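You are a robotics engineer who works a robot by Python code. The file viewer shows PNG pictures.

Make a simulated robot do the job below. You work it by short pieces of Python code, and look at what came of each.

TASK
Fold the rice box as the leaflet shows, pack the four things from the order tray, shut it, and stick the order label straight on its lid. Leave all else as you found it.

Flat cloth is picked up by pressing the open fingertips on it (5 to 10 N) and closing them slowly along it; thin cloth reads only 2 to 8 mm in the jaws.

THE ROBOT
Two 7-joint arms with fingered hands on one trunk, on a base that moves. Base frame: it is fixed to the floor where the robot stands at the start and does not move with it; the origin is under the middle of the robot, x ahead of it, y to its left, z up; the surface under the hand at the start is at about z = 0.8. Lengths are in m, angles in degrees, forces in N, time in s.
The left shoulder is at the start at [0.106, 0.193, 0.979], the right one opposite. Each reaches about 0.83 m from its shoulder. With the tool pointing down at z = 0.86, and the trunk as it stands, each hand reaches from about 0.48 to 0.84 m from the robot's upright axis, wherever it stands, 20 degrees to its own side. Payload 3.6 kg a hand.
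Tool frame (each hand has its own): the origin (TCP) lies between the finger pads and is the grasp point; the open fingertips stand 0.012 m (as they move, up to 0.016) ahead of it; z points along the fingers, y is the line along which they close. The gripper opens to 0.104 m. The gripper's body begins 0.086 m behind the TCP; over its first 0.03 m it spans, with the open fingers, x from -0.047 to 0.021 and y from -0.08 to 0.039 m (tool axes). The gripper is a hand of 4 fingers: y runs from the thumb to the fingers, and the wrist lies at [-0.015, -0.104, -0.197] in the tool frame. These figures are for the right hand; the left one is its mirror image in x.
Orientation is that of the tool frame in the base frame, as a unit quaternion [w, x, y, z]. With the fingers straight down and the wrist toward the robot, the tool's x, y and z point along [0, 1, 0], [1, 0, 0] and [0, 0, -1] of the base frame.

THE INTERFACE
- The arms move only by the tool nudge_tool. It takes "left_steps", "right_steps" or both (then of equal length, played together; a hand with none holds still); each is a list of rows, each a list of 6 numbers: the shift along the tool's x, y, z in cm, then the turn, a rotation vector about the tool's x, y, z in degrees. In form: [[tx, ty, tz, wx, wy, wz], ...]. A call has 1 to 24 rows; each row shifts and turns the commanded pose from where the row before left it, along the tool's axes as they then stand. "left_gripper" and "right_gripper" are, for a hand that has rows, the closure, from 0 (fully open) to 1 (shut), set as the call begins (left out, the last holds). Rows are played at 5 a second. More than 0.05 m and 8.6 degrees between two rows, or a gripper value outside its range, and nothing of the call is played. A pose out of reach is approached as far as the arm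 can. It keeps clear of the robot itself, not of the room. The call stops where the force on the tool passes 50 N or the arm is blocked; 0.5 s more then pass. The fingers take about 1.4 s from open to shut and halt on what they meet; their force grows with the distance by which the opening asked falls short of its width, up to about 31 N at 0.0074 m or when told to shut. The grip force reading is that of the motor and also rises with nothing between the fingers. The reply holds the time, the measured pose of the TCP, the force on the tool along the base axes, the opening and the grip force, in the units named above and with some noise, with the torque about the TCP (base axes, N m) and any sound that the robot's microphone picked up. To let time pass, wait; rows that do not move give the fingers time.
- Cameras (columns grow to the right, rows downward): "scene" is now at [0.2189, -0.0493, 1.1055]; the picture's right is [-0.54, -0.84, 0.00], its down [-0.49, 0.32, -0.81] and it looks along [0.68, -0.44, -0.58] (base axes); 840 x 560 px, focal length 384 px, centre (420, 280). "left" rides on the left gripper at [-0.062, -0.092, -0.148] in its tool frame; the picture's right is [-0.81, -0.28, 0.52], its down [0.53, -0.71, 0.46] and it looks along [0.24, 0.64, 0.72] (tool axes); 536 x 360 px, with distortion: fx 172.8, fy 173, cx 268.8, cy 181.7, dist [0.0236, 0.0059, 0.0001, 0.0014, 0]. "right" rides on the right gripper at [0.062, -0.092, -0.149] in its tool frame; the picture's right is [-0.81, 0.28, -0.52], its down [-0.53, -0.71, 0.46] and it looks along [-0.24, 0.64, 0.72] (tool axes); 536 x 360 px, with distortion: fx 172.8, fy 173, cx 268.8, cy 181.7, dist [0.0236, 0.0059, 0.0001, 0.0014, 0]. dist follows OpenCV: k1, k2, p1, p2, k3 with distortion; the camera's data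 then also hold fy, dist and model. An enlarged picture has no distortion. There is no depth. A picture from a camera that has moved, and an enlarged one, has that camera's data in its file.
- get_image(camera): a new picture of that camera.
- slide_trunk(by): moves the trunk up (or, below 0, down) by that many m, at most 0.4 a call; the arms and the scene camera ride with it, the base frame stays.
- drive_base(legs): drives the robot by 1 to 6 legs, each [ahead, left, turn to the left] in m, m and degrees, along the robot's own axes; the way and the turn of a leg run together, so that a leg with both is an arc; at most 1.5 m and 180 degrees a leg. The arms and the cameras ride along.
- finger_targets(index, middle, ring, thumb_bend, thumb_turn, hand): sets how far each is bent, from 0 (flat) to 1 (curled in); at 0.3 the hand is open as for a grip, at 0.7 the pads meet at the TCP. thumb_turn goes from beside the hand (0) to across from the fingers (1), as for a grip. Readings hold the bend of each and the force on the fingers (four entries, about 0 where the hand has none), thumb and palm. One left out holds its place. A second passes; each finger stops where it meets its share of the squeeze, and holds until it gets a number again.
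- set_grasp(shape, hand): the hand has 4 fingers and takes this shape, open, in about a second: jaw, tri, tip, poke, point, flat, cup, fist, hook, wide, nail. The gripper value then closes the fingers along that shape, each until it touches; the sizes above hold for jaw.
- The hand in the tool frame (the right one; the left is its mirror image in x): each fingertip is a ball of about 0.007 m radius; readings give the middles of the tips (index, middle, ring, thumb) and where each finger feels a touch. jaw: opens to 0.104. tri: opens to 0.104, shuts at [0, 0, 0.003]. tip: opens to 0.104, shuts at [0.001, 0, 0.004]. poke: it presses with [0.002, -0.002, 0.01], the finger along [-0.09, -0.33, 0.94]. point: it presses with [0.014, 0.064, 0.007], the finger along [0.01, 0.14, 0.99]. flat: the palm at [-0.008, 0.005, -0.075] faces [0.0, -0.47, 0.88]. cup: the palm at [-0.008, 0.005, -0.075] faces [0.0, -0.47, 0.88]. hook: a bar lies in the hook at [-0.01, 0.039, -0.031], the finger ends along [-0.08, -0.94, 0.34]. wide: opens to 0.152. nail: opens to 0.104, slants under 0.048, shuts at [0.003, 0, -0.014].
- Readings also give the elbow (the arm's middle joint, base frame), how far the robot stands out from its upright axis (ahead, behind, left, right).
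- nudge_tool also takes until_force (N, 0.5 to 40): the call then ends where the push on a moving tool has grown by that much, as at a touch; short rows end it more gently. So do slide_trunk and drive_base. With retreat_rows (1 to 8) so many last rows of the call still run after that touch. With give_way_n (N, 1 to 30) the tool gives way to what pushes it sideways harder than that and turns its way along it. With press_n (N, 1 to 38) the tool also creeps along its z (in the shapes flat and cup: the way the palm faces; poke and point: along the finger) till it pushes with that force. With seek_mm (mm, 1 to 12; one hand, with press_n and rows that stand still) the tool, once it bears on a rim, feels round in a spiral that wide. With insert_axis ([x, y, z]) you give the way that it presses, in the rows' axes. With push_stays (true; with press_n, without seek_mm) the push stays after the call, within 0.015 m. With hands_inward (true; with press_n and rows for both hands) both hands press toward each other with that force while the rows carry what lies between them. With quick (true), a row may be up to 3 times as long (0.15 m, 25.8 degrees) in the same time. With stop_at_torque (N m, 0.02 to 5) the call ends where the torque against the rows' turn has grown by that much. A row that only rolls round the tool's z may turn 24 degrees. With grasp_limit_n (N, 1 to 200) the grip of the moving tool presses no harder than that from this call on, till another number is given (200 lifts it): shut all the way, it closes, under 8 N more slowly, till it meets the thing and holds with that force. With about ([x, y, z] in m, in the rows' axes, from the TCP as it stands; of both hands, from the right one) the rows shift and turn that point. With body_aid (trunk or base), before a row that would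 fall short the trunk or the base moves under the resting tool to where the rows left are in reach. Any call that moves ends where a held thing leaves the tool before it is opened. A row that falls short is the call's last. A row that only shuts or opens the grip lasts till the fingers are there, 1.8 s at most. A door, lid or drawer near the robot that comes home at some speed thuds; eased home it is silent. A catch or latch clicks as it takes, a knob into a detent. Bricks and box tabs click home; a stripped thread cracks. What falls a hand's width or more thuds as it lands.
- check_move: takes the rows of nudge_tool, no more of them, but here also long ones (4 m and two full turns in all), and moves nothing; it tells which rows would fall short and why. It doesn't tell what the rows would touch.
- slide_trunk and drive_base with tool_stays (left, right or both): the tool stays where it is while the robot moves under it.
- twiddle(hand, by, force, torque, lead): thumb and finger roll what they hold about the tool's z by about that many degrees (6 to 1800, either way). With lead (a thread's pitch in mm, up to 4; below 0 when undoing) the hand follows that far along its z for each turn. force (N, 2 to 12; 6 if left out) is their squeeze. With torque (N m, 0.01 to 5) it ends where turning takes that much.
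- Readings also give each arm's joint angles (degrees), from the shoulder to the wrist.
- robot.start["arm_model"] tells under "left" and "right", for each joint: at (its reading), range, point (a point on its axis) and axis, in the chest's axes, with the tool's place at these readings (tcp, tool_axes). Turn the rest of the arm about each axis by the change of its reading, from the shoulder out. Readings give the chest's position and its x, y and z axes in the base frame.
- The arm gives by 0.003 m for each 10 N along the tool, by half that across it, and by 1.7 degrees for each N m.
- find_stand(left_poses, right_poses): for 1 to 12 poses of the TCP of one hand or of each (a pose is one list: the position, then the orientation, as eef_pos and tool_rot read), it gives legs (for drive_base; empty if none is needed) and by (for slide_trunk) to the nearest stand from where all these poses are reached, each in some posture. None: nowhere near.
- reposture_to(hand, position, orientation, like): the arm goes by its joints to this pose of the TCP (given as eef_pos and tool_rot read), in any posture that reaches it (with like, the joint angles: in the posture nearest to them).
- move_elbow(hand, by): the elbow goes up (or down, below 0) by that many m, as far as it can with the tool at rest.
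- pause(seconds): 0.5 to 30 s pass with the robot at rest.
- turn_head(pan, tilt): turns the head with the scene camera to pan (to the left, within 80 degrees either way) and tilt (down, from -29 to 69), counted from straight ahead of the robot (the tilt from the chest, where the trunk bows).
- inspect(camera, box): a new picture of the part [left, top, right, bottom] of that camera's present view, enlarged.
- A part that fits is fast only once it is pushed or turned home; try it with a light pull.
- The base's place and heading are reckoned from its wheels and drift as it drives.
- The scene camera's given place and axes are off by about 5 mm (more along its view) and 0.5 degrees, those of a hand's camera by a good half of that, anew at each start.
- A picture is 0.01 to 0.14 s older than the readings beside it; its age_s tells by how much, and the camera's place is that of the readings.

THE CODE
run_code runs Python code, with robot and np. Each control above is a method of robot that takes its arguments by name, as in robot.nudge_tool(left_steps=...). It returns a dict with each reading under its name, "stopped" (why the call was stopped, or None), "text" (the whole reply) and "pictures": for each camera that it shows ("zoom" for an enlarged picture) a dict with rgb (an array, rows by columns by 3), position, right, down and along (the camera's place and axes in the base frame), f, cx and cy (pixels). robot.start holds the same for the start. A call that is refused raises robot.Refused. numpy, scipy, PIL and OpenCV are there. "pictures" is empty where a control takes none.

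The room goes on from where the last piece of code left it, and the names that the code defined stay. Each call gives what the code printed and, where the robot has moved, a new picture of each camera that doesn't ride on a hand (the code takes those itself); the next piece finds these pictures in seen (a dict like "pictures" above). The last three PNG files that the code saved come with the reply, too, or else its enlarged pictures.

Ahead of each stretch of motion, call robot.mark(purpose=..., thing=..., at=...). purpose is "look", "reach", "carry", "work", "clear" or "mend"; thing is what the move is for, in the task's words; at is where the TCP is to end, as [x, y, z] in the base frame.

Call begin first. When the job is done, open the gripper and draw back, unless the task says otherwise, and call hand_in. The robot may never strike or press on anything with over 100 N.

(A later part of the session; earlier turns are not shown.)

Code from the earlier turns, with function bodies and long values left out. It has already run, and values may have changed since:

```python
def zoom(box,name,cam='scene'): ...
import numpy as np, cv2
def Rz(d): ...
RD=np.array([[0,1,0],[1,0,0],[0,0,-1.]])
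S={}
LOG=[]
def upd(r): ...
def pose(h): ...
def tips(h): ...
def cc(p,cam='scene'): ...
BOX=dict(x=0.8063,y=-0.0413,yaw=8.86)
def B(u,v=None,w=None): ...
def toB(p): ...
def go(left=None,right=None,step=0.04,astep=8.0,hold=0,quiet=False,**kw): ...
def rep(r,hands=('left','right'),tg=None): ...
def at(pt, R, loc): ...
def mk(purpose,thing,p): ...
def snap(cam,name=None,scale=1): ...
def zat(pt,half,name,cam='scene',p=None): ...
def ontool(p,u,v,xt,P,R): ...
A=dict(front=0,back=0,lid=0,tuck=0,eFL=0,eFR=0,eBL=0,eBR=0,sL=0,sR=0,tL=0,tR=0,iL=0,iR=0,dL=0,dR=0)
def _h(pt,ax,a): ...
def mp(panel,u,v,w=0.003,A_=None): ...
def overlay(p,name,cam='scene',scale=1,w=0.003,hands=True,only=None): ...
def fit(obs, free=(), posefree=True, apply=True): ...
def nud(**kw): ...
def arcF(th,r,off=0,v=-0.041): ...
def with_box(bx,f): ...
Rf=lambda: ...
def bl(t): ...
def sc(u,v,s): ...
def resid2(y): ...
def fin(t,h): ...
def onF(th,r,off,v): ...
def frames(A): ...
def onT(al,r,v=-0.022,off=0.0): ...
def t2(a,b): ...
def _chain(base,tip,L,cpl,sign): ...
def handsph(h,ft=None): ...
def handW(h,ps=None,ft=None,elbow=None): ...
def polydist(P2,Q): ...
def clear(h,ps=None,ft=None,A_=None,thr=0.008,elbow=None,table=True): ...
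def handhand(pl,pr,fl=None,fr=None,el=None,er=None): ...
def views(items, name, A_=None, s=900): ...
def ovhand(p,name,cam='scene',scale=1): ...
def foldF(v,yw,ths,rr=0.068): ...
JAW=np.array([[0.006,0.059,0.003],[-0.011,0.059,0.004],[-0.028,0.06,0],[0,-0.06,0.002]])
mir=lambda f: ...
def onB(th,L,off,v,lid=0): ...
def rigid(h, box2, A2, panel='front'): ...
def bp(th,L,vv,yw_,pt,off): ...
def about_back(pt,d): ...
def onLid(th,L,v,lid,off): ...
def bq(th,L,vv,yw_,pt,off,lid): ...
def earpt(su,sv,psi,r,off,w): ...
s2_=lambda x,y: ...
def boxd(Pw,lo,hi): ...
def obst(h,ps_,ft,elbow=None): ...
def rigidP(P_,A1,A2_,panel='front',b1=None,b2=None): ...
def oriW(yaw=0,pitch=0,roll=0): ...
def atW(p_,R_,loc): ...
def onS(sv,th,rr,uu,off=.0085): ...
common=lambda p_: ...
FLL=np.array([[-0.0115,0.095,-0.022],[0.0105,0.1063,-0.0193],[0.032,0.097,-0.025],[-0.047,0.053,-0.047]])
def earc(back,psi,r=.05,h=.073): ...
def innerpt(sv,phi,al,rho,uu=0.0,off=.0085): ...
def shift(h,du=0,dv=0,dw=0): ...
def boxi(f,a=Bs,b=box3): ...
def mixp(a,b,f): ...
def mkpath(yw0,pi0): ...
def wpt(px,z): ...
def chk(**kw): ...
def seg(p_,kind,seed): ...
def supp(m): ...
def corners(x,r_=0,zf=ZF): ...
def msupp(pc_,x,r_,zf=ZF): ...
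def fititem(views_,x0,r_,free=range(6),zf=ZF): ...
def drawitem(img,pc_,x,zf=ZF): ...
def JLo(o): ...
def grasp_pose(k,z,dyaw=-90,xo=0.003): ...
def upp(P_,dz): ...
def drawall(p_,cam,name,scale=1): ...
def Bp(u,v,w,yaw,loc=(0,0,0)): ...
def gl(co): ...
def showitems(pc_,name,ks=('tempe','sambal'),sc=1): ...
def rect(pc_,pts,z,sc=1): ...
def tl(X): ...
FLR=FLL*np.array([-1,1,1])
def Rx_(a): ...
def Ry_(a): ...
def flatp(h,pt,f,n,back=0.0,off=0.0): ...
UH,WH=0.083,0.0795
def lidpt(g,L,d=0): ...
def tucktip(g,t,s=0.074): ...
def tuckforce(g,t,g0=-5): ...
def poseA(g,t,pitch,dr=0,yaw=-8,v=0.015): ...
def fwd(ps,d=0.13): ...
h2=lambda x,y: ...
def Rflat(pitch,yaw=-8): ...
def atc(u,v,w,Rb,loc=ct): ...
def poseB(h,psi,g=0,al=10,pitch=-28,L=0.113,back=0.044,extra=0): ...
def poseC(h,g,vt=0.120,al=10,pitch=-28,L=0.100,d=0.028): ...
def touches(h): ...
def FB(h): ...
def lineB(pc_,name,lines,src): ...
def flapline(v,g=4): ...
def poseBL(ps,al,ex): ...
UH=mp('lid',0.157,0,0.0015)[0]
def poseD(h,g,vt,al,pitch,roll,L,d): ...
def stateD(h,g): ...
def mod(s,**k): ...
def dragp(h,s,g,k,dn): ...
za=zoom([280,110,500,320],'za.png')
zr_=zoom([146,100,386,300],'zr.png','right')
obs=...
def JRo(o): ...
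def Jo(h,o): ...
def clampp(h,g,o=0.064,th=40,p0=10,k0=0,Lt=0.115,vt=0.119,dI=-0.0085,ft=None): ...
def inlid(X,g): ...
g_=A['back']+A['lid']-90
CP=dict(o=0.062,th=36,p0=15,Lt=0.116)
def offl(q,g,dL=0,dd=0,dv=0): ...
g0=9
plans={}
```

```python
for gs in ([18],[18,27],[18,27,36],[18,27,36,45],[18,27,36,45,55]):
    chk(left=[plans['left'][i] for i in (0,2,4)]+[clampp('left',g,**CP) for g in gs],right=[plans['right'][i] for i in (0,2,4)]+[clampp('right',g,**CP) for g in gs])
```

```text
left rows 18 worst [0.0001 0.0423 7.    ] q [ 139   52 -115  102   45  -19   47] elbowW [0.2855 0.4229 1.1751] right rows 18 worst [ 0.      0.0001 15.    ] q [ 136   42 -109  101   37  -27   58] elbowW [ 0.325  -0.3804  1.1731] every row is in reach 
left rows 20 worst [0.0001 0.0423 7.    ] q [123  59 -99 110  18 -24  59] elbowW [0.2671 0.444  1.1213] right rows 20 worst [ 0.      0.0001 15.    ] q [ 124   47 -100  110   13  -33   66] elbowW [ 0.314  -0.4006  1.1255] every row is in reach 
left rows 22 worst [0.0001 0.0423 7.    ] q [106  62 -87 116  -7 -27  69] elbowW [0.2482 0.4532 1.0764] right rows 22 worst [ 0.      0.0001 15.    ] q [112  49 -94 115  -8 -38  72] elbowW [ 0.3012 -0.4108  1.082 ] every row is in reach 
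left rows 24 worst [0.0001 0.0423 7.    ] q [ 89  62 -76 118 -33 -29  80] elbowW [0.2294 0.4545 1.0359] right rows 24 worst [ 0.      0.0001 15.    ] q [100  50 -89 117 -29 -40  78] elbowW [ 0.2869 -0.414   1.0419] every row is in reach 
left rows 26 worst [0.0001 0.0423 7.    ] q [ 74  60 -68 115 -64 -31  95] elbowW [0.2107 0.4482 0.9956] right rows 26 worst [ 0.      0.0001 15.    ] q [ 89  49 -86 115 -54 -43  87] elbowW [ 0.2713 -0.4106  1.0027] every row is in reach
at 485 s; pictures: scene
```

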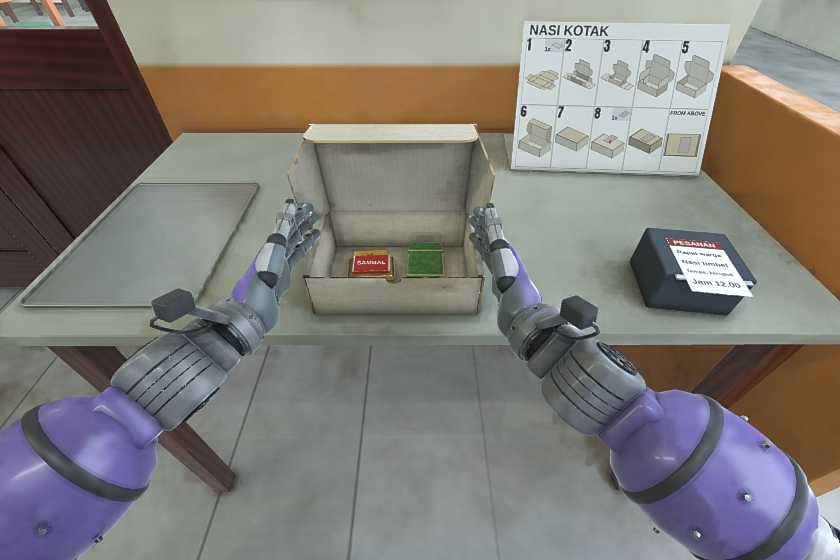

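```python
mk('mend',"lid",plans['left'][3])
r=go(left=[shift('left',-0.022,0.008,0.003),plans['left'][0]],right=[shift('right',-0.022,-0.008,0.003),plans['right'][0]])
for h in('left','right'):
    r=robot.set_grasp(shape='jaw',hand=h); LOG.append(r); upd(r)
r=go(left=list(plans['left'][1:3]),right=list(plans['right'][1:3]),left_gripper=0.41,right_gripper=0.41,grasp_limit_n=200)
for h in('left','right'): print(S[h+'_fingertips'],[inlid(t,g0).tolist() for t in tips(h)])
p=snap('scene'); overlay(p,'ov.png','scene',2)
```

```text
t 486.7 stopped: None
  left B [-0.1071  0.1241  0.1992] err 0.0032 0.6 F [0.2 0.4 1.1] ff [0.0, 0.0, 0.1, 0.0, 0.1, 0.0] open 0.0961 q [ 67  78 -48 123  21  -6 120]
  right B [-0.1108 -0.1257  0.1974] err 0.0028 0.5 F [-0.  -1.1 -0.9] ff [0.0, 0.0, 0.0, 0.0, 0.0, 0.0] open 0.0001 q [ 78  66 -59 127  12 -21 126]
  extra {"left joints allow a turn about the tool's z of": [360.0, -180.0], "right joints allow a turn about the tool's z of": [170.0, -360.0]}
t 491.3 stopped: None
  left B [0.0364 0.1307 0.2636] err 0.0019 0.4 F [0.7 0.2 0.7] ff [0.1, 0.0, 0.0, 0.1, 0.0, 0.1] open 0.0612 q [ 141   51 -104   88   96  -33    1]
  right B [ 0.0366 -0.1317  0.2638] err 0.0025 0.4 F [-0.9 -0.6 -0.6] ff [0.1, 0.1, 0.1, 0.0, 0.0, 0.0] open 0.0607 q [ 143   41 -107   89   86  -31   17]
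  extra {"left joints allow a turn about the tool's z of": [70.0, 0.0], "right joints allow a turn about the tool's z of": [0.0, 0.0]}
[[-0.0064, 0.0382, 0.0042], [0.0108, 0.037, 0.0042], [0.0281, 0.0387, 0.0], [0.0006, -0.0386, 0.0028]] [[0.1945, -0.0123, 0.1031], [0.1943, -0.0215, 0.1177], [0.1989, -0.0321, 0.1313], [0.176, 0.0438, 0.1528]]
[[0.0057, 0.0381, 0.0041], [-0.0114, 0.0377, 0.0045], [-0.0284, 0.0378, -0.0007], [-0.0006, -0.0394, 0.0029]] [[0.1947, -0.0128, -0.1048], [0.1943, -0.0227, -0.1188], [0.1995, -0.0317, -0.1332], [0.1759, 0.0441, -0.1543]]
at 491 s; pictures: scene, ov.png
```

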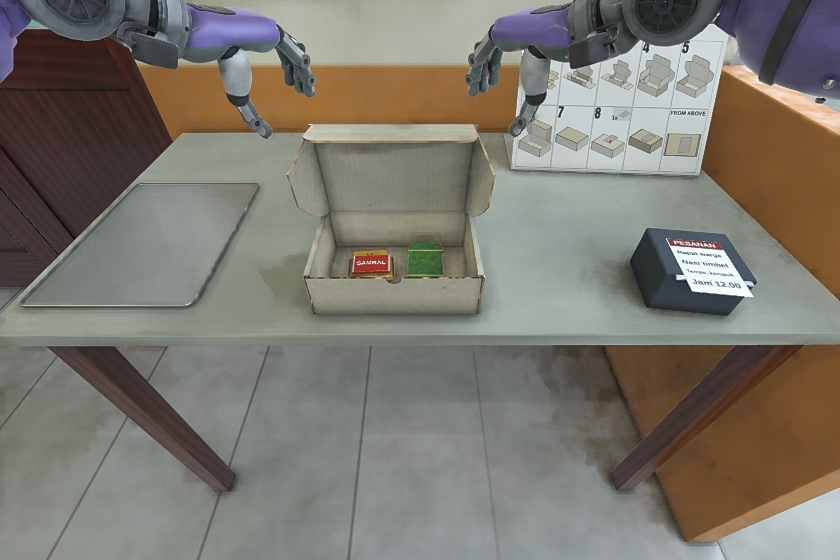

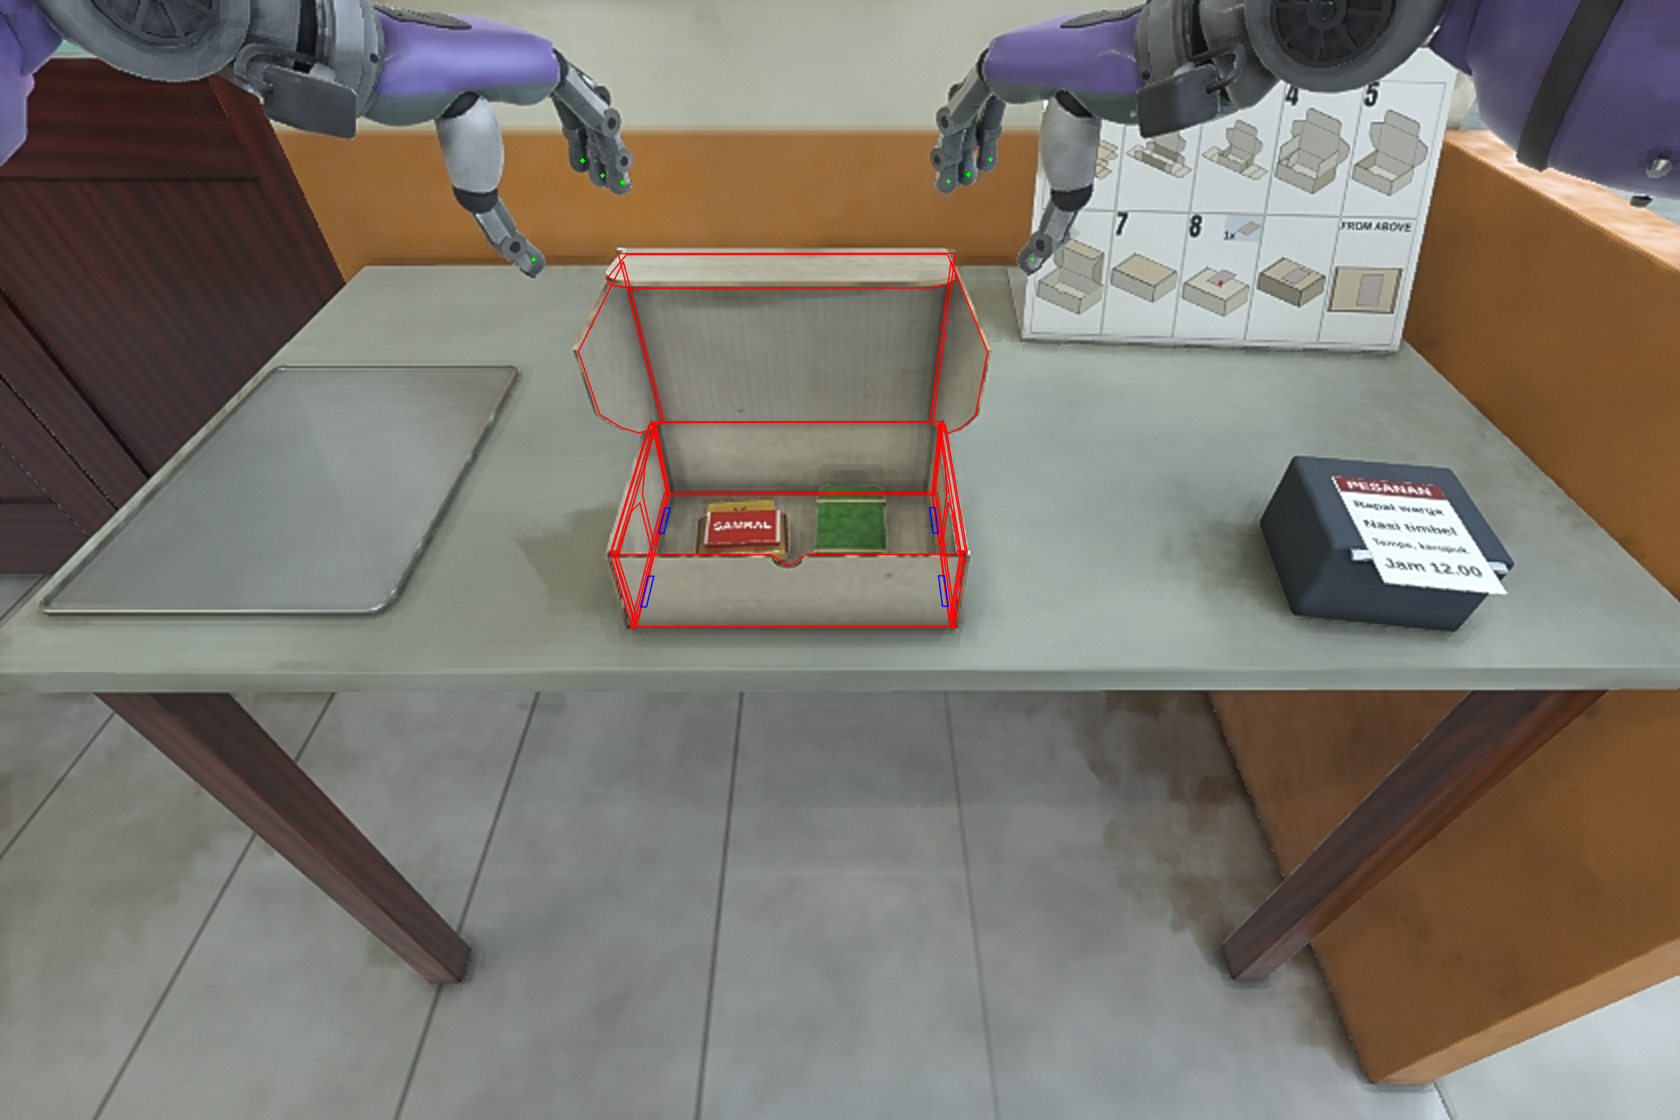

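```python
FT={h:np.array(S[h+'_fingertips']) for h in('left','right')}
def cl(h,g,**k):
    d=dict(CP); d.update(k); return clampp(h,g,ft=FT[h],**d)
pp={}
for h,sg in(('left',1),('right',-1)):
    C0=cl(h,g0,vt=0.119,Lt=0.118)
    pp[h]=[offl(C0,g0,0.028,-0.007,sg*0.03),offl(C0,g0,0.003,-0.006,sg*0.027),offl(C0,g0,0.001,-0.005,sg*0.018),offl(C0,g0,0,-0.004,sg*0.009),offl(C0,g0,0,-0.002,0)]
    print([inlid(C0[0]+C0[1]@t,g0).tolist() for t in FT[h]])
mk('work',"lid's dust flaps",pp['left'][-1])
r=go(left=pp['left'],right=pp['right'],step=0.016,hold=1)
for h in('left','right'): print(S[h+'_fingertips'],[inlid(t,g0).tolist() for t in tips(h)],touches(h),FB(h))
za=zoom([280,90,500,320],'za.png')
zL=zoom([285,160,345,240],'zL.png'); zR=zoom([445,160,505,240],'zR.png')
for zz,nm_,sg in((zL,'zL.png',1),(zR,'zR.png',-1)):
    Ls=[([(0.079,sg*0.1155,0.081),(-0.079,sg*0.1155,0.081)],(255,0,0)),([(0.079,sg*0.1245,0.081),(-0.079,sg*0.1245,0.081)],(255,255,0)),(flapline(sg*0.1155,9),(0,255,255))]
    lineB(cc(zz,'scene'),nm_,Ls,nm_)
```

```text
[[0.1365, -0.0085, 0.0695], [0.1362, -0.0177, 0.0841], [0.1407, -0.0283, 0.0978], [0.118, 0.0477, 0.119]]
[[0.1369, -0.0085, -0.0697], [0.1364, -0.0183, -0.0837], [0.1415, -0.0273, -0.0982], [0.118, 0.0486, -0.119]]
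t 493.4 stopped: None
  left B [0.0456 0.0976 0.206 ] err 0.0020 0.2 F [0.  1.1 1. ] ff [0.1, 0.0, 0.1, 0.0, 1.4, 0.0] open 0.0619 q [ 138   47 -109   89   84  -25   13]
  right B [ 0.0435 -0.0964  0.2059] err 0.0005 0.3 F [-0.8 -0.8  0.2] ff [0.1, 0.0, 0.0, 0.0, 1.3, 0.1] open 0.0639 q [ 138   36 -110   88   72  -26   32]
  extra {'left_touch': [None, None, None, [-0.0048, -0.0366, 0.0044]], 'right_touch': [None, None, None, [0.0036, -0.0355, 0.0045]], "left joints allow a turn about the tool's z of": [0.0, 0.0], "right joints allow a turn about the tool's z of": [150.0, 0.0]}
[[-0.0064, 0.0382, 0.0042], [0.0108, 0.037, 0.0042], [0.0281, 0.0387, 0.0], [0.0009, -0.039, 0.0036]] [[0.1362, -0.0125, 0.0701], [0.136, -0.0216, 0.0848], [0.1405, -0.0322, 0.0984], [0.1168, 0.0438, 0.1199]] [None, None, None, [0.0176, 0.1138, 0.1876]] [-0.  -1.1 -1. ]
[[0.0057, 0.0381, 0.0041], [-0.0114, 0.0377, 0.0045], [-0.0284, 0.0378, -0.0007], [-0.0011, -0.0385, 0.0031]] [[0.1366, -0.0107, -0.0695], [0.136, -0.0205, -0.0835], [0.141, -0.0295, -0.098], [0.1176, 0.0455, -0.1186]] [None, None, None, [0.017, -0.1129, 0.188]] [ 0.8  0.8 -0.2]
at 493 s; pictures: scene, za.png, zL.png, zR.png
```

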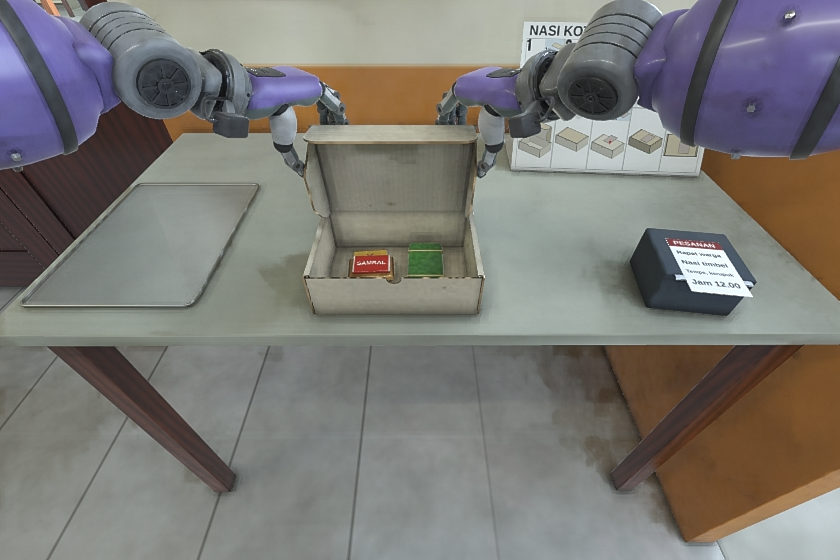

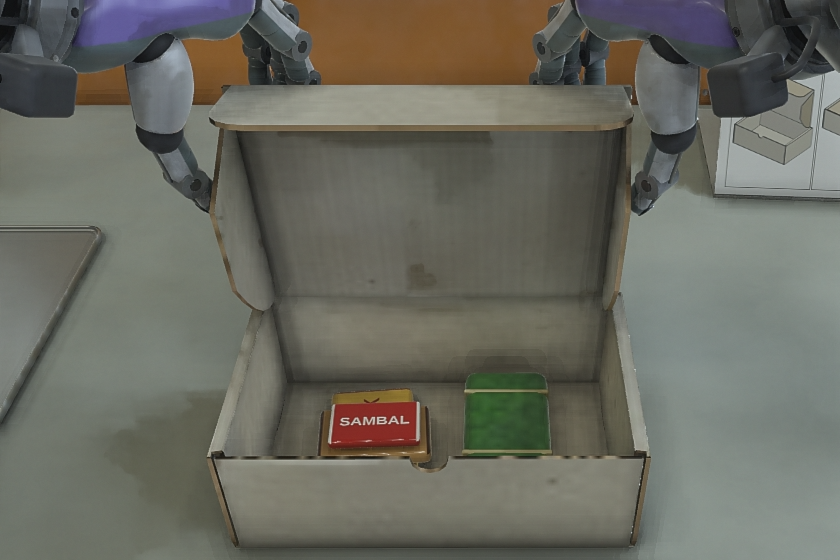

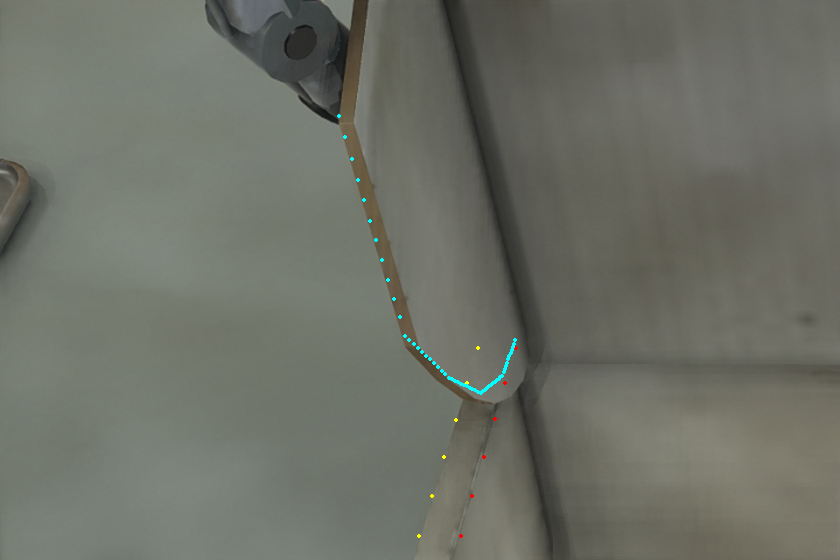

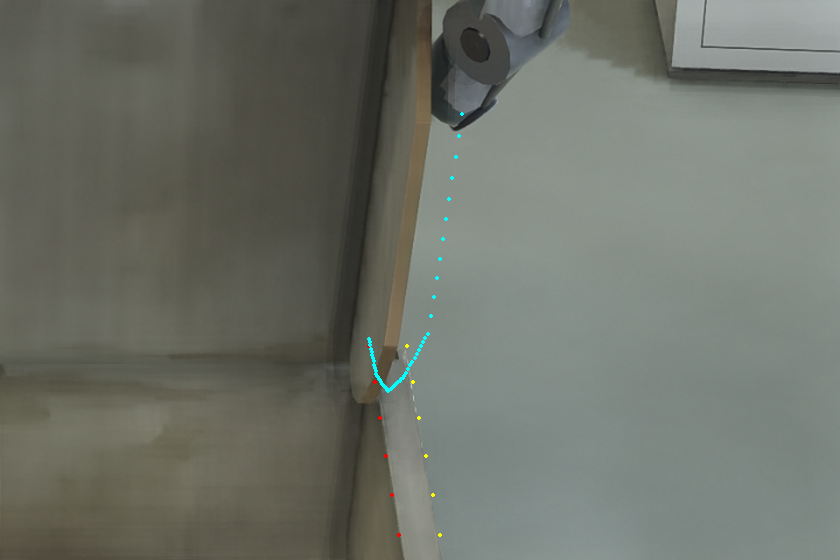

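```python
VT={'left':0.1182,'right':0.119}
seq=[(10,0.1165,-0.008),(14,0.114,-0.007),(20,0.1125,-0.007),(26,0.112,-0.007),(32,0.112,-0.007)]
pp={h:[cl(h,g,Lt=Lt,dI=dI,vt=VT[h]) for g,Lt,dI in seq] for h in VT}
mk('work',"lid",pp['left'][-1])
r=go(left=pp['left'],right=pp['right'],step=0.008,astep=2.6)
for h in('left','right'): print(S[h+'_fingertips'],[inlid(t,32).tolist() for t in tips(h)],touches(h),FB(h))
A.update(lid=33,dL=91,dR=93)
za=zoom([280,110,500,330],'za.png'); overlay(za,'za2.png','scene',1)
```

```text
t 496.3 stopped: None
  left B [-0.0035  0.0949  0.1748] err 0.0015 0.4 F [0.9 1.3 1.1] ff [1.4, 0.0, 0.0, 0.1, 1.2, 0.1] open 0.0516 q [106  60 -84 113   7 -26  58]
  right B [-0.0029 -0.0967  0.1757] err 0.0010 0.3 F [ 0.1 -0.6  0.5] ff [0.0, 0.1, 0.0, 0.0, 1.0, 0.1] open 0.065 q [112  48 -91 112   2 -36  65]
  extra {'left_touch': [[-0.011, 0.036, -0.0234], None, None, [-0.0038, -0.0299, 0.0037]], 'right_touch': [None, None, None, [0.0059, -0.0344, 0.0042]], "left joints allow a turn about the tool's z of": [290.0, -160.0], "right joints allow a turn about the tool's z of": [150.0, -310.0]}
[[-0.0052, 0.0337, 0.0039], [0.0105, 0.0329, 0.0044], [0.0274, 0.027, -0.0007], [0.0018, -0.0348, 0.0031]] [[0.1301, -0.0036, 0.0711], [0.1293, -0.0123, 0.0842], [0.1327, -0.0165, 0.102], [0.1133, 0.0462, 0.1156]] [[-0.0059, 0.0693, 0.2108], None, None, [-0.0187, 0.1082, 0.1521]] [-0.9 -1.3 -1.1]
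[[0.0057, 0.0381, 0.0041], [-0.0114, 0.0377, 0.0045], [-0.0284, 0.0378, -0.0007], [-0.0003, -0.039, 0.004]] [[0.1316, -0.0077, -0.0698], [0.1312, -0.0175, -0.0838], [0.1363, -0.0264, -0.0983], [0.1117, 0.049, -0.1185]] [None, None, None, [-0.0209, -0.1108, 0.1491]] [-0.1  0.6 -0.5]
at 496 s; pictures: scene, za.png, za2.png
```

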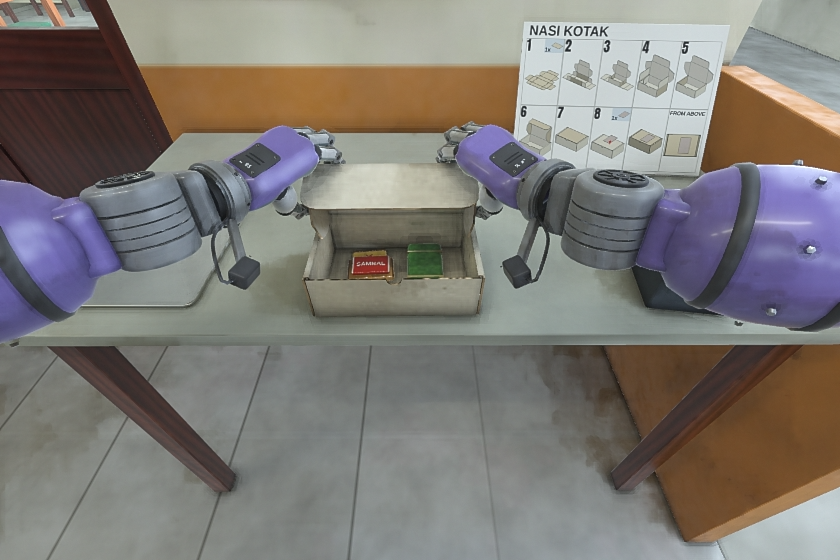

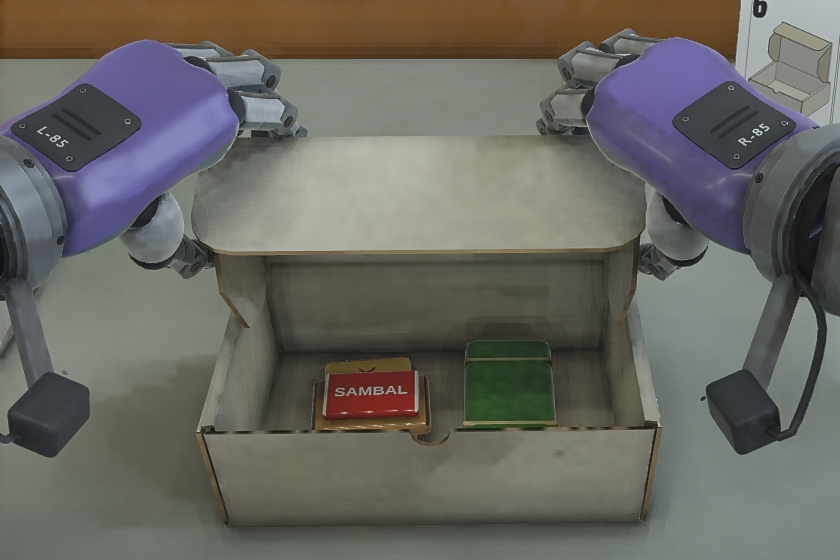

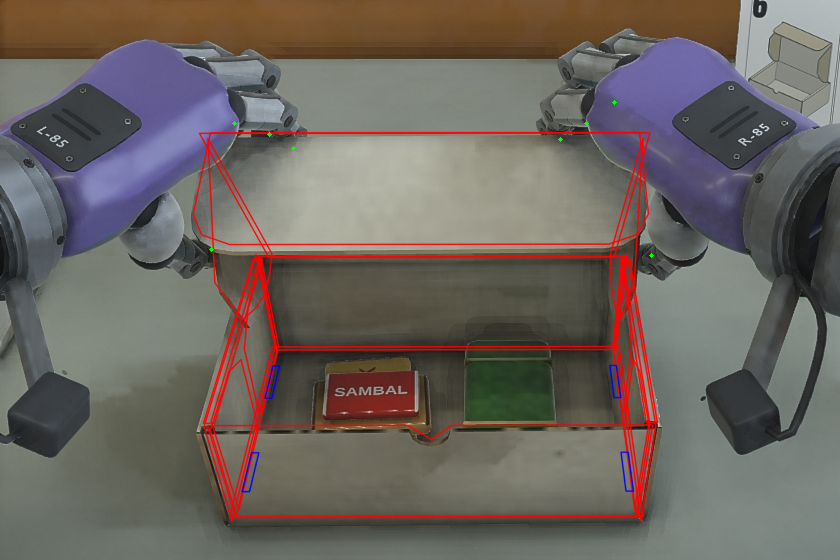

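```python
obs=[(za,'scene',('sL',-0.0805,0.123,0.0015),(227,525)),(za,'scene',('sR',-0.0805,-0.123,0.0015),(644,521)),
(za,'scene',('sL',-0.0805,0.2015,0.0015),(198,431)),(za,'scene',('sR',-0.0805,-0.2015,0.0015),(660,427)),
(za,'scene',('tuck',0.384,0.088,0.0015),(232,253)),(za,'scene',('tuck',0.384,-0.088,0.0015),(605,251)),
(za,'scene',('dL',0.2256,0.1814,0.0015),(220,291)),(za,'scene',('dR',0.2256,-0.1814,0.0015),(635,291))]
fit(obs,free=('lid','dL','dR'),posefree=True)
g1=A['back']+A['lid']-90; print(g1)
def rotlid(q,dg,dv=0,dL=0):
    c=B(UH,0,WH); Rw=Rz(BOX['yaw'])@Ry_(-dg)@Rz(-BOX['yaw'])
    return (c+Rw@(q[0]-c)+Rz(BOX['yaw'])@np.array([0,dv,0]),Rw@q[1])
PL,PR=pose('left'),pose('right')
FT={h:np.array(S[h+'_fingertips']) for h in('left','right')}
dgs=[7,14,21]
pp={'left':[rotlid(PL,d,0.002) for d in dgs],'right':[rotlid(PR,d,0) for d in dgs]}
A2=dict(A); A2['lid']+=21
for h in pp: print(clear(h,pp[h][-1],FT[h],A2,thr=0.012))
r=go(left=pp['left'],right=pp['right'],step=0.009,astep=3)
A['lid']+=21; g1+=21
for h in('left','right'): print(S[h+'_fingertips'],[inlid(t,g1).tolist() for t in tips(h)],touches(h),FB(h))
za=zoom([280,130,500,330],'za.png'); overlay(za,'za2.png','scene',1)
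pl=snap('left'); overlay(pl,'l.png','left',2)
```

```text
fit [  0.6853   0.0341 -24.307 ] {'lid': np.float64(33.1), 'dL': np.float64(80.1), 'dR': np.float64(86.1)} res mm [ 4.3  3.   4.4  3.1  7.   6.7 15.3 14.5]
32.09929582983975
thumbtip-dL:-8 indextip-lid:-6 thumb-dL:-5 index-lid:-3 index-tuck:-3 indextip-tuck:1 middletip-lid:3 ringtip-lid:7 thenar-tuck:8 ringtip-dL:10 middle-lid:11 middle-tuck:11
thumbtip-dR:-5 indextip-lid:-3 index-tuck:-1 index-lid:-1 thumb-dR:-0 indextip-tuck:2 middletip-lid:7 thenar-tuck:8
t 498.6 stopped: None
  left B [-0.0328  0.0977  0.1377] err 0.0014 0.1 F [-0.4  0.7  2. ] ff [1.6, 0.0, 0.0, 0.0, 1.0, 0.0] open 0.0518 q [ 66  56 -56 114 -56 -24  86]
  right B [-0.035  -0.0964  0.1378] err 0.0012 0.3 F [ 0.6 -2.  -0.9] ff [0.0, 0.1, 0.0, 0.0, 1.2, 0.0] open 0.0617 q [ 85  48 -80 114 -49 -39  82]
  extra {'left_touch': [[-0.0113, 0.0353, -0.0254], None, None, [-0.0037, -0.0311, 0.0042]], 'right_touch': [None, None, None, [0.0046, -0.0342, 0.0042]], "left joints allow a turn about the tool's z of": [90.0, -210.0], "right joints allow a turn about the tool's z of": [210.0, -90.0]}
[[-0.0052, 0.0337, 0.0039], [0.0105, 0.0329, 0.0044], [0.0274, 0.027, -0.0007], [0.0018, -0.0348, 0.0031]] [[0.1303, -0.0027, 0.0737], [0.1295, -0.0114, 0.0868], [0.1328, -0.0158, 0.1046], [0.1135, 0.0469, 0.1185]] [[-0.0502, 0.0725, 0.1706], None, None, [-0.0386, 0.1117, 0.11]] [ 0.4 -0.7 -2. ]
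[[0.0057, 0.0381, 0.0041], [-0.0114, 0.0377, 0.0045], [-0.0284, 0.0378, -0.0007], [-0.0001, -0.0382, 0.003]] [[0.1328, -0.0048, -0.0696], [0.1325, -0.0145, -0.0837], [0.1377, -0.0234, -0.0981], [0.1146, 0.0519, -0.1177]] [None, None, None, [-0.0419, -0.1115, 0.1073]] [-0.6  2.   0.9]
at 499 s; pictures: scene, za.png, za2.png, l.png
```

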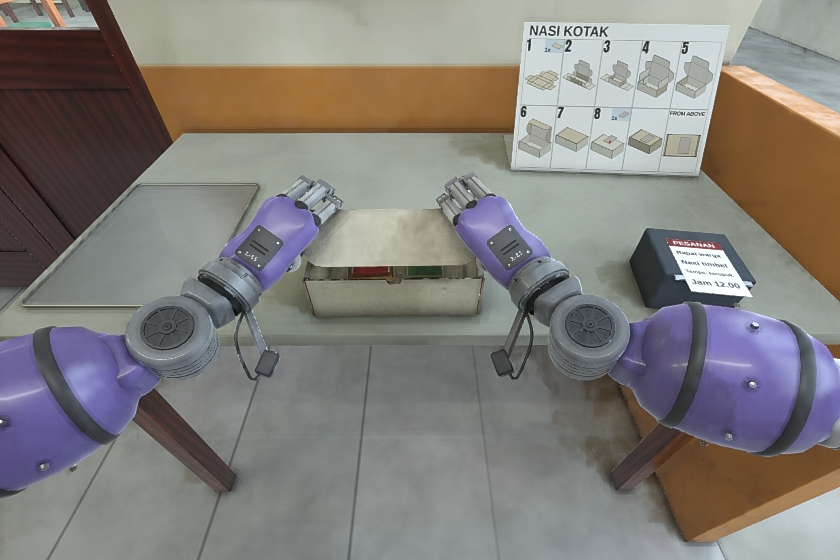

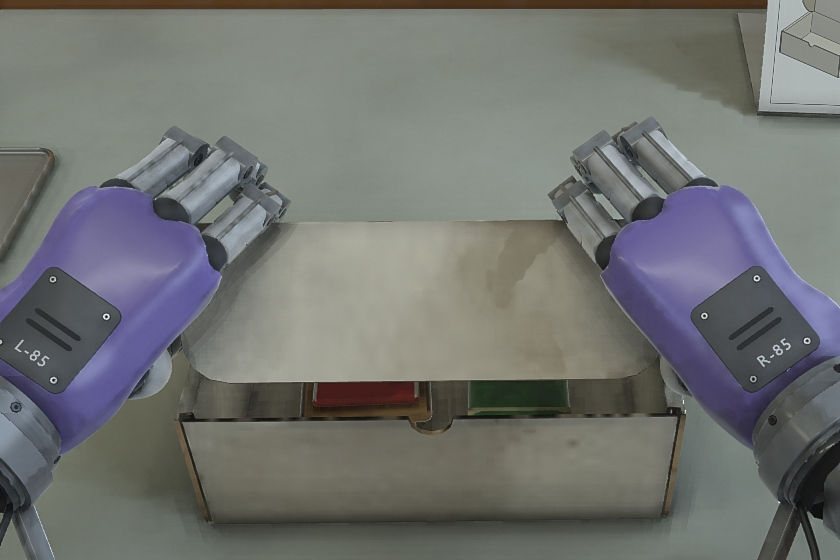

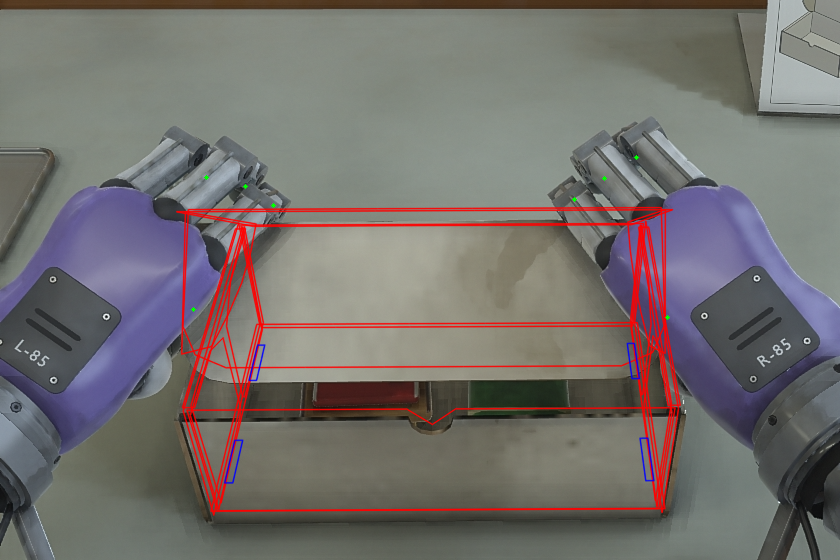

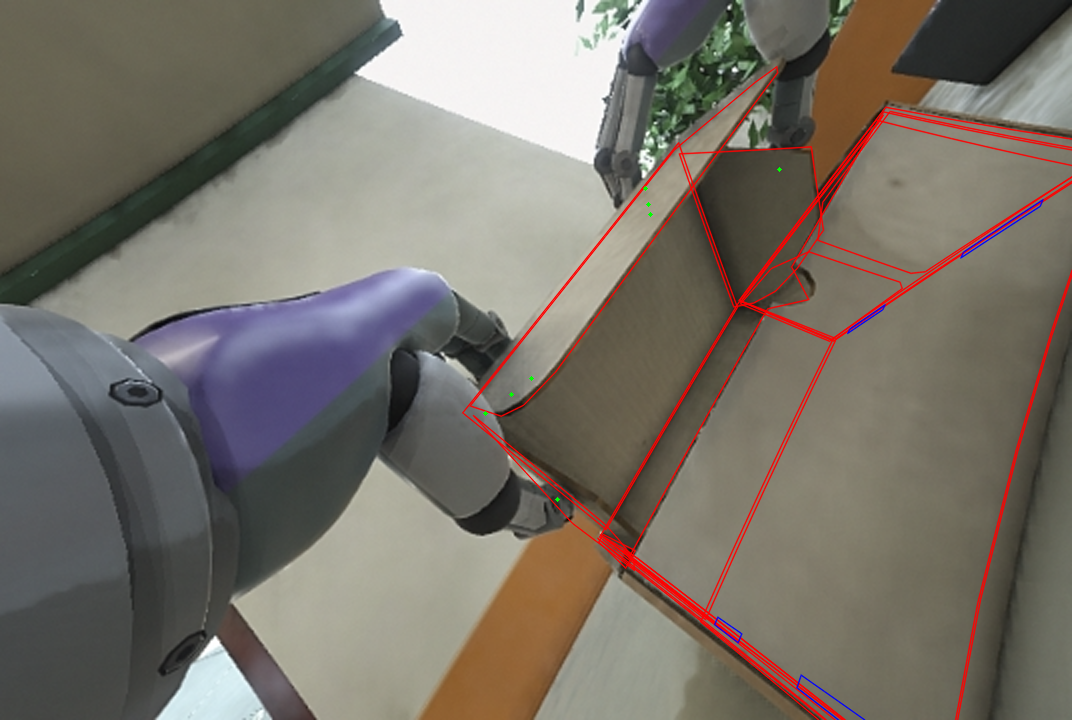

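```python
A.update(dL=91,dR=91,tuck=73)
obs=[(za,'scene',('sL',-0.0805,0.123,0.0015),(209,523)),(za,'scene',('sR',-0.0805,-0.123,0.0015),(667,518)),
(za,'scene',('sL',-0.0805,0.2015,0.0015),(178,420)),(za,'scene',('sR',-0.0805,-0.2015,0.0015),(684,414)),
(za,'scene',('tuck',0.384,0.088,0.0),(226,382)),(za,'scene',('tuck',0.384,-0.088,0.0),(622,378)),
(za,'scene',('lid',0.311,0.0,0.0),(425,221))]
fit(obs,free=('lid','tuck'),posefree=True)
g1=A['back']+A['lid']-90; print(g1)
overlay(za,'za2.png','scene',1); overlay(pl,'l.png','left',2)
for h in('left','right'): print([inlid(t,g1).tolist() for t in tips(h)],touches(h))
pr=snap('right'); overlay(pr,'r.png','right',2)
```

```text
fit [  0.6807   0.0362 -23.8557] {'lid': np.float64(55.6), 'tuck': np.float64(72.8)} res mm [0.3 0.3 0.3 0.3 0.6 0.8 0.8]
54.640186622678925
[[0.1255, -0.0095, 0.0738], [0.1244, -0.0183, 0.0869], [0.1274, -0.0228, 0.1047], [0.1098, 0.0403, 0.1187]] [[-0.0445, 0.0728, 0.1706], None, None, [-0.0326, 0.112, 0.11]]
[[0.1289, -0.011, -0.0695], [0.1284, -0.0207, -0.0836], [0.1335, -0.0297, -0.0981], [0.1126, 0.0463, -0.1174]] [None, None, None, [-0.0377, -0.1112, 0.1073]]
at 499 s; pictures: za2.png, l.png, r.png
```

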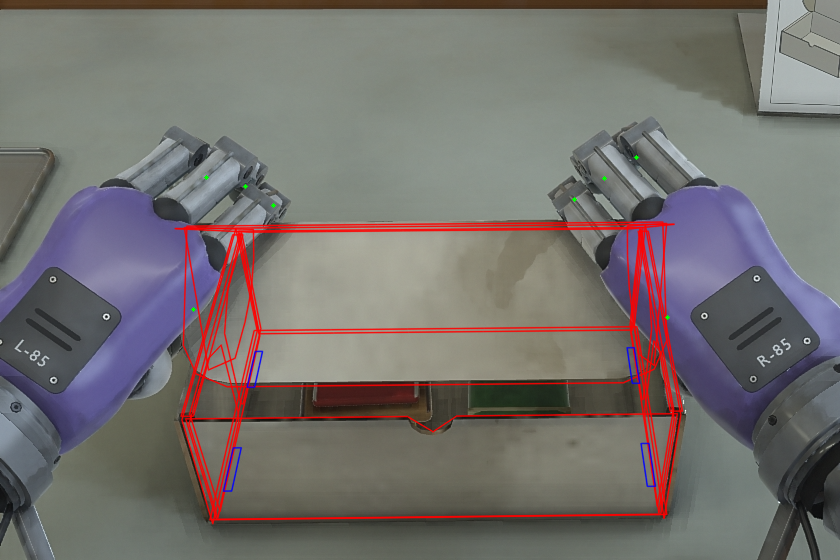

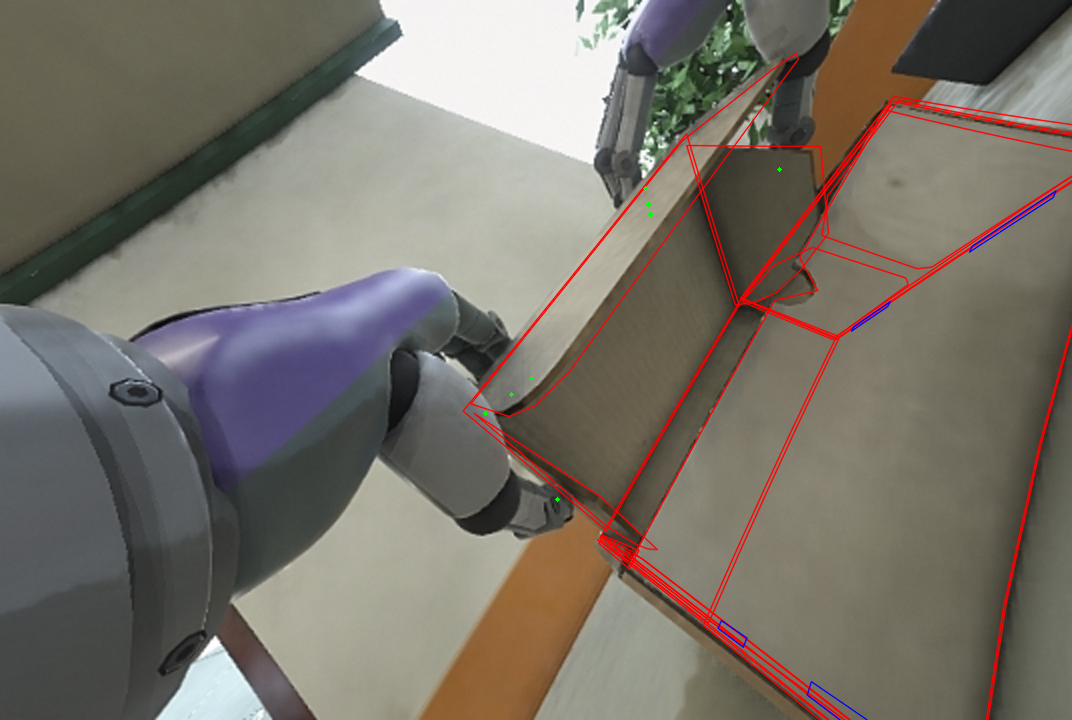

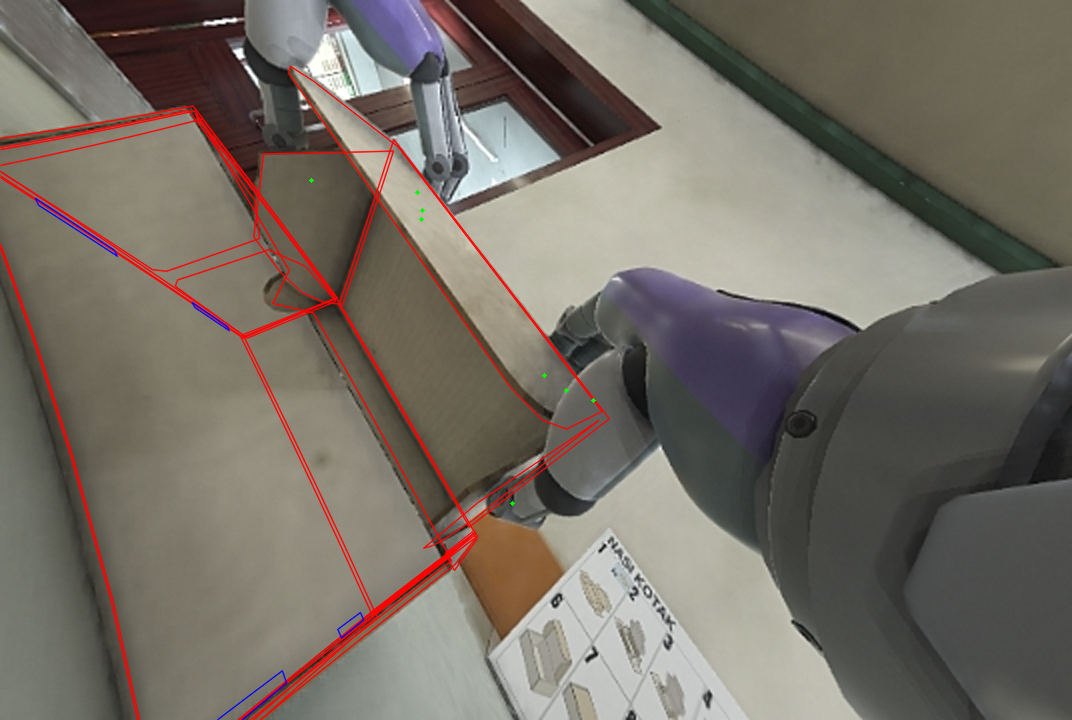

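```python
def lidhand(g,k,L=0.125,d=-0.0085,v=0.077,th=36,p0=15):
    e=lidpt(g,L,d); return at((e[0],v,e[1]),Ry_(-k)@Rz(-th)@Ry_(-p0)@RD,FT['left'][0])
THR=np.array([0.001,-0.059,0.002])
def tuckhand(g,t,s=0.060,off=0.0085,p=22,yaw=8,v=0.0):
    a=np.radians(g+t); c=tucktip(g,t,s)+off*np.array([-np.cos(a),-np.sin(a)])*np.array([1,1])
    n=np.array([-np.sin(a-np.pi/2),np.cos(a-np.pi/2)]); c=tucktip(g,t,s)+off*n
    return at((c[0],v,c[1]),Ry_(-p)@Rz(yaw)@RD,THR)
g1=54.6
PL,PR=pose('left'),pose('right')
Lp=[lidhand(g1,48,v=0.076),lidhand(g1,32,v=0.077),lidhand(g1,14,v=0.078),lidhand(g1,4,v=0.078)]
T0=tuckhand(g1,73,off=0.020)
R1=offl(PR,g1,0.004,-0.008,-0.018)
R2=mixp(PR,T0,0.3); R2=(B(-0.045,-0.125,0.185),R2[1])
R3=mixp(PR,T0,0.75); R3=(B(-0.048,-0.05,0.198),R3[1])
Rp=[R1,R2,R3,T0]
for h,P0,ps,ft in(('left',PL,Lp,FT['left']),('right',PR,Rp,JAW)):
    for a_,b_ in zip([P0]+ps[:-1],ps):
        for f_ in (.33,.66,1):
            q=mixp(a_,b_,f_); print(h,np.round(toB(q[0]+q[1]@ft[3]),3),clear(h,q,ft,thr=0.010))
for a_,b_ in zip(Lp,Rp): print(handhand(a_,b_,FT['left'],JAW))
for g,t in((55,90),(56,106),(60,106),(64,105)):
    A2=dict(A); A2.update(lid=g+1,tuck=t); q=tuckhand(g,t); ql=lidhand(g,4,v=0.078)
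    print(g,t,np.round(toB(q[0]+q[1]@THR),3),np.round(tucktip(g,t),4),clear('right',q,JAW,A2,thr=0.012),'|',handhand(ql,q,FT['left'],JAW))
chk(left=Lp+[lidhand(64,4),lidhand(90,-6)],right=Rp+[tuckhand(56,106),tuckhand(64,105)])
```

```text
left [-0.034  0.119  0.11 ] thumbtip-dL:-0 indextip-lid:1 index-tuck:5 index-lid:5 thumb-dL:6 thenar-tuck:8 middletip-lid:9
left [-0.036  0.12   0.11 ] thumbtip-dL:0 indextip-lid:0 index-tuck:5 index-lid:5 thumb-dL:6 thenar-tuck:9 middletip-lid:9
left [-0.037  0.121  0.111] indextip-lid:0 thumbtip-dL:1 index-lid:6 index-tuck:6 thumb-dL:7 middletip-lid:9 thenar-tuck:10
left [-0.041  0.121  0.113] indextip-lid:0 thumbtip-dL:1 index-lid:7 thumb-dL:8 middletip-lid:9 index-tuck:9
left [-0.046  0.121  0.115] indextip-lid:0 thumbtip-dL:2 middletip-lid:8 index-lid:9
left [-0.05   0.122  0.118] indextip-lid:0 thumbtip-dL:2 middletip-lid:8 index-lid:10
left [-0.053  0.122  0.122] indextip-lid:0 thumbtip-dL:2 middletip-lid:8
left [-0.057  0.122  0.126] indextip-lid:0 thumbtip-dL:4 middletip-lid:7
left [-0.061  0.123  0.13 ] indextip-lid:0 middletip-lid:6 thumbtip-dL:6
left [-0.062  0.123  0.133] indextip-lid:0 middletip-lid:6 thumbtip-dL:8
left [-0.064  0.123  0.136] indextip-lid:0 middletip-lid:6 thumbtip-dL:9
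left [-0.065  0.123  0.138] indextip-lid:0 middletip-lid:5 thumbtip-tuck:9
right [-0.045 -0.136  0.093] thenar-tuck:10 thumbtip-sR:10 thumbtip-tR:10
right [-0.044 -0.142  0.096] 
right [-0.044 -0.148  0.099] 
right [-0.054 -0.15   0.112] 
right [-0.064 -0.151  0.126] 
right [-0.074 -0.152  0.14 ] 
right [-0.082 -0.124  0.148] thumbtip-tuck:9
right [-0.089 -0.095  0.156] thumbtip-tuck:8
right [-0.095 -0.066  0.165] 
right [-0.099 -0.044  0.159] 
right [-0.103 -0.023  0.153] 
right [-0.106 -0.001  0.148] 
index/indextip:134
index/indextip:155
index/indextip:94
camera/camera:27
55 90 [-0.087  0.     0.124] [-0.0882  0.1072] thumbtip-tuck:0 thumb-tuck:11 | camera/camera:27
56 106 [-0.074  0.     0.111] [-0.0702  0.0952] thumbtip-tuck:1 thumb-tuck:6 | camera/camera:32
60 106 [-0.076  0.     0.1  ] [-0.0709  0.0847] thumbtip-tuck:1 thumb-tuck:4 thenar-tuck:10 thenar-lid:11 | camera/camera:34
64 105 [-0.078  0.     0.09 ] [-0.0722  0.0744] thumbtip-tuck:1 thumb-tuck:3 thumbtip-front:6 thenar-tuck:7 thenar-lid:8 thumb-lid:11 | camera/camera:36
left rows 12 worst [0. 0. 1.] q [ 121   58 -102  109   68  -34   29] elbowW [0.2699 0.4419 1.1169] right rows 12 worst [0. 0. 1.] q [103  18 -80 101  17 -79  72] elbowW [ 0.3701 -0.2639  1.0311] every row is in reach
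at 499 s; pictures: scene
```

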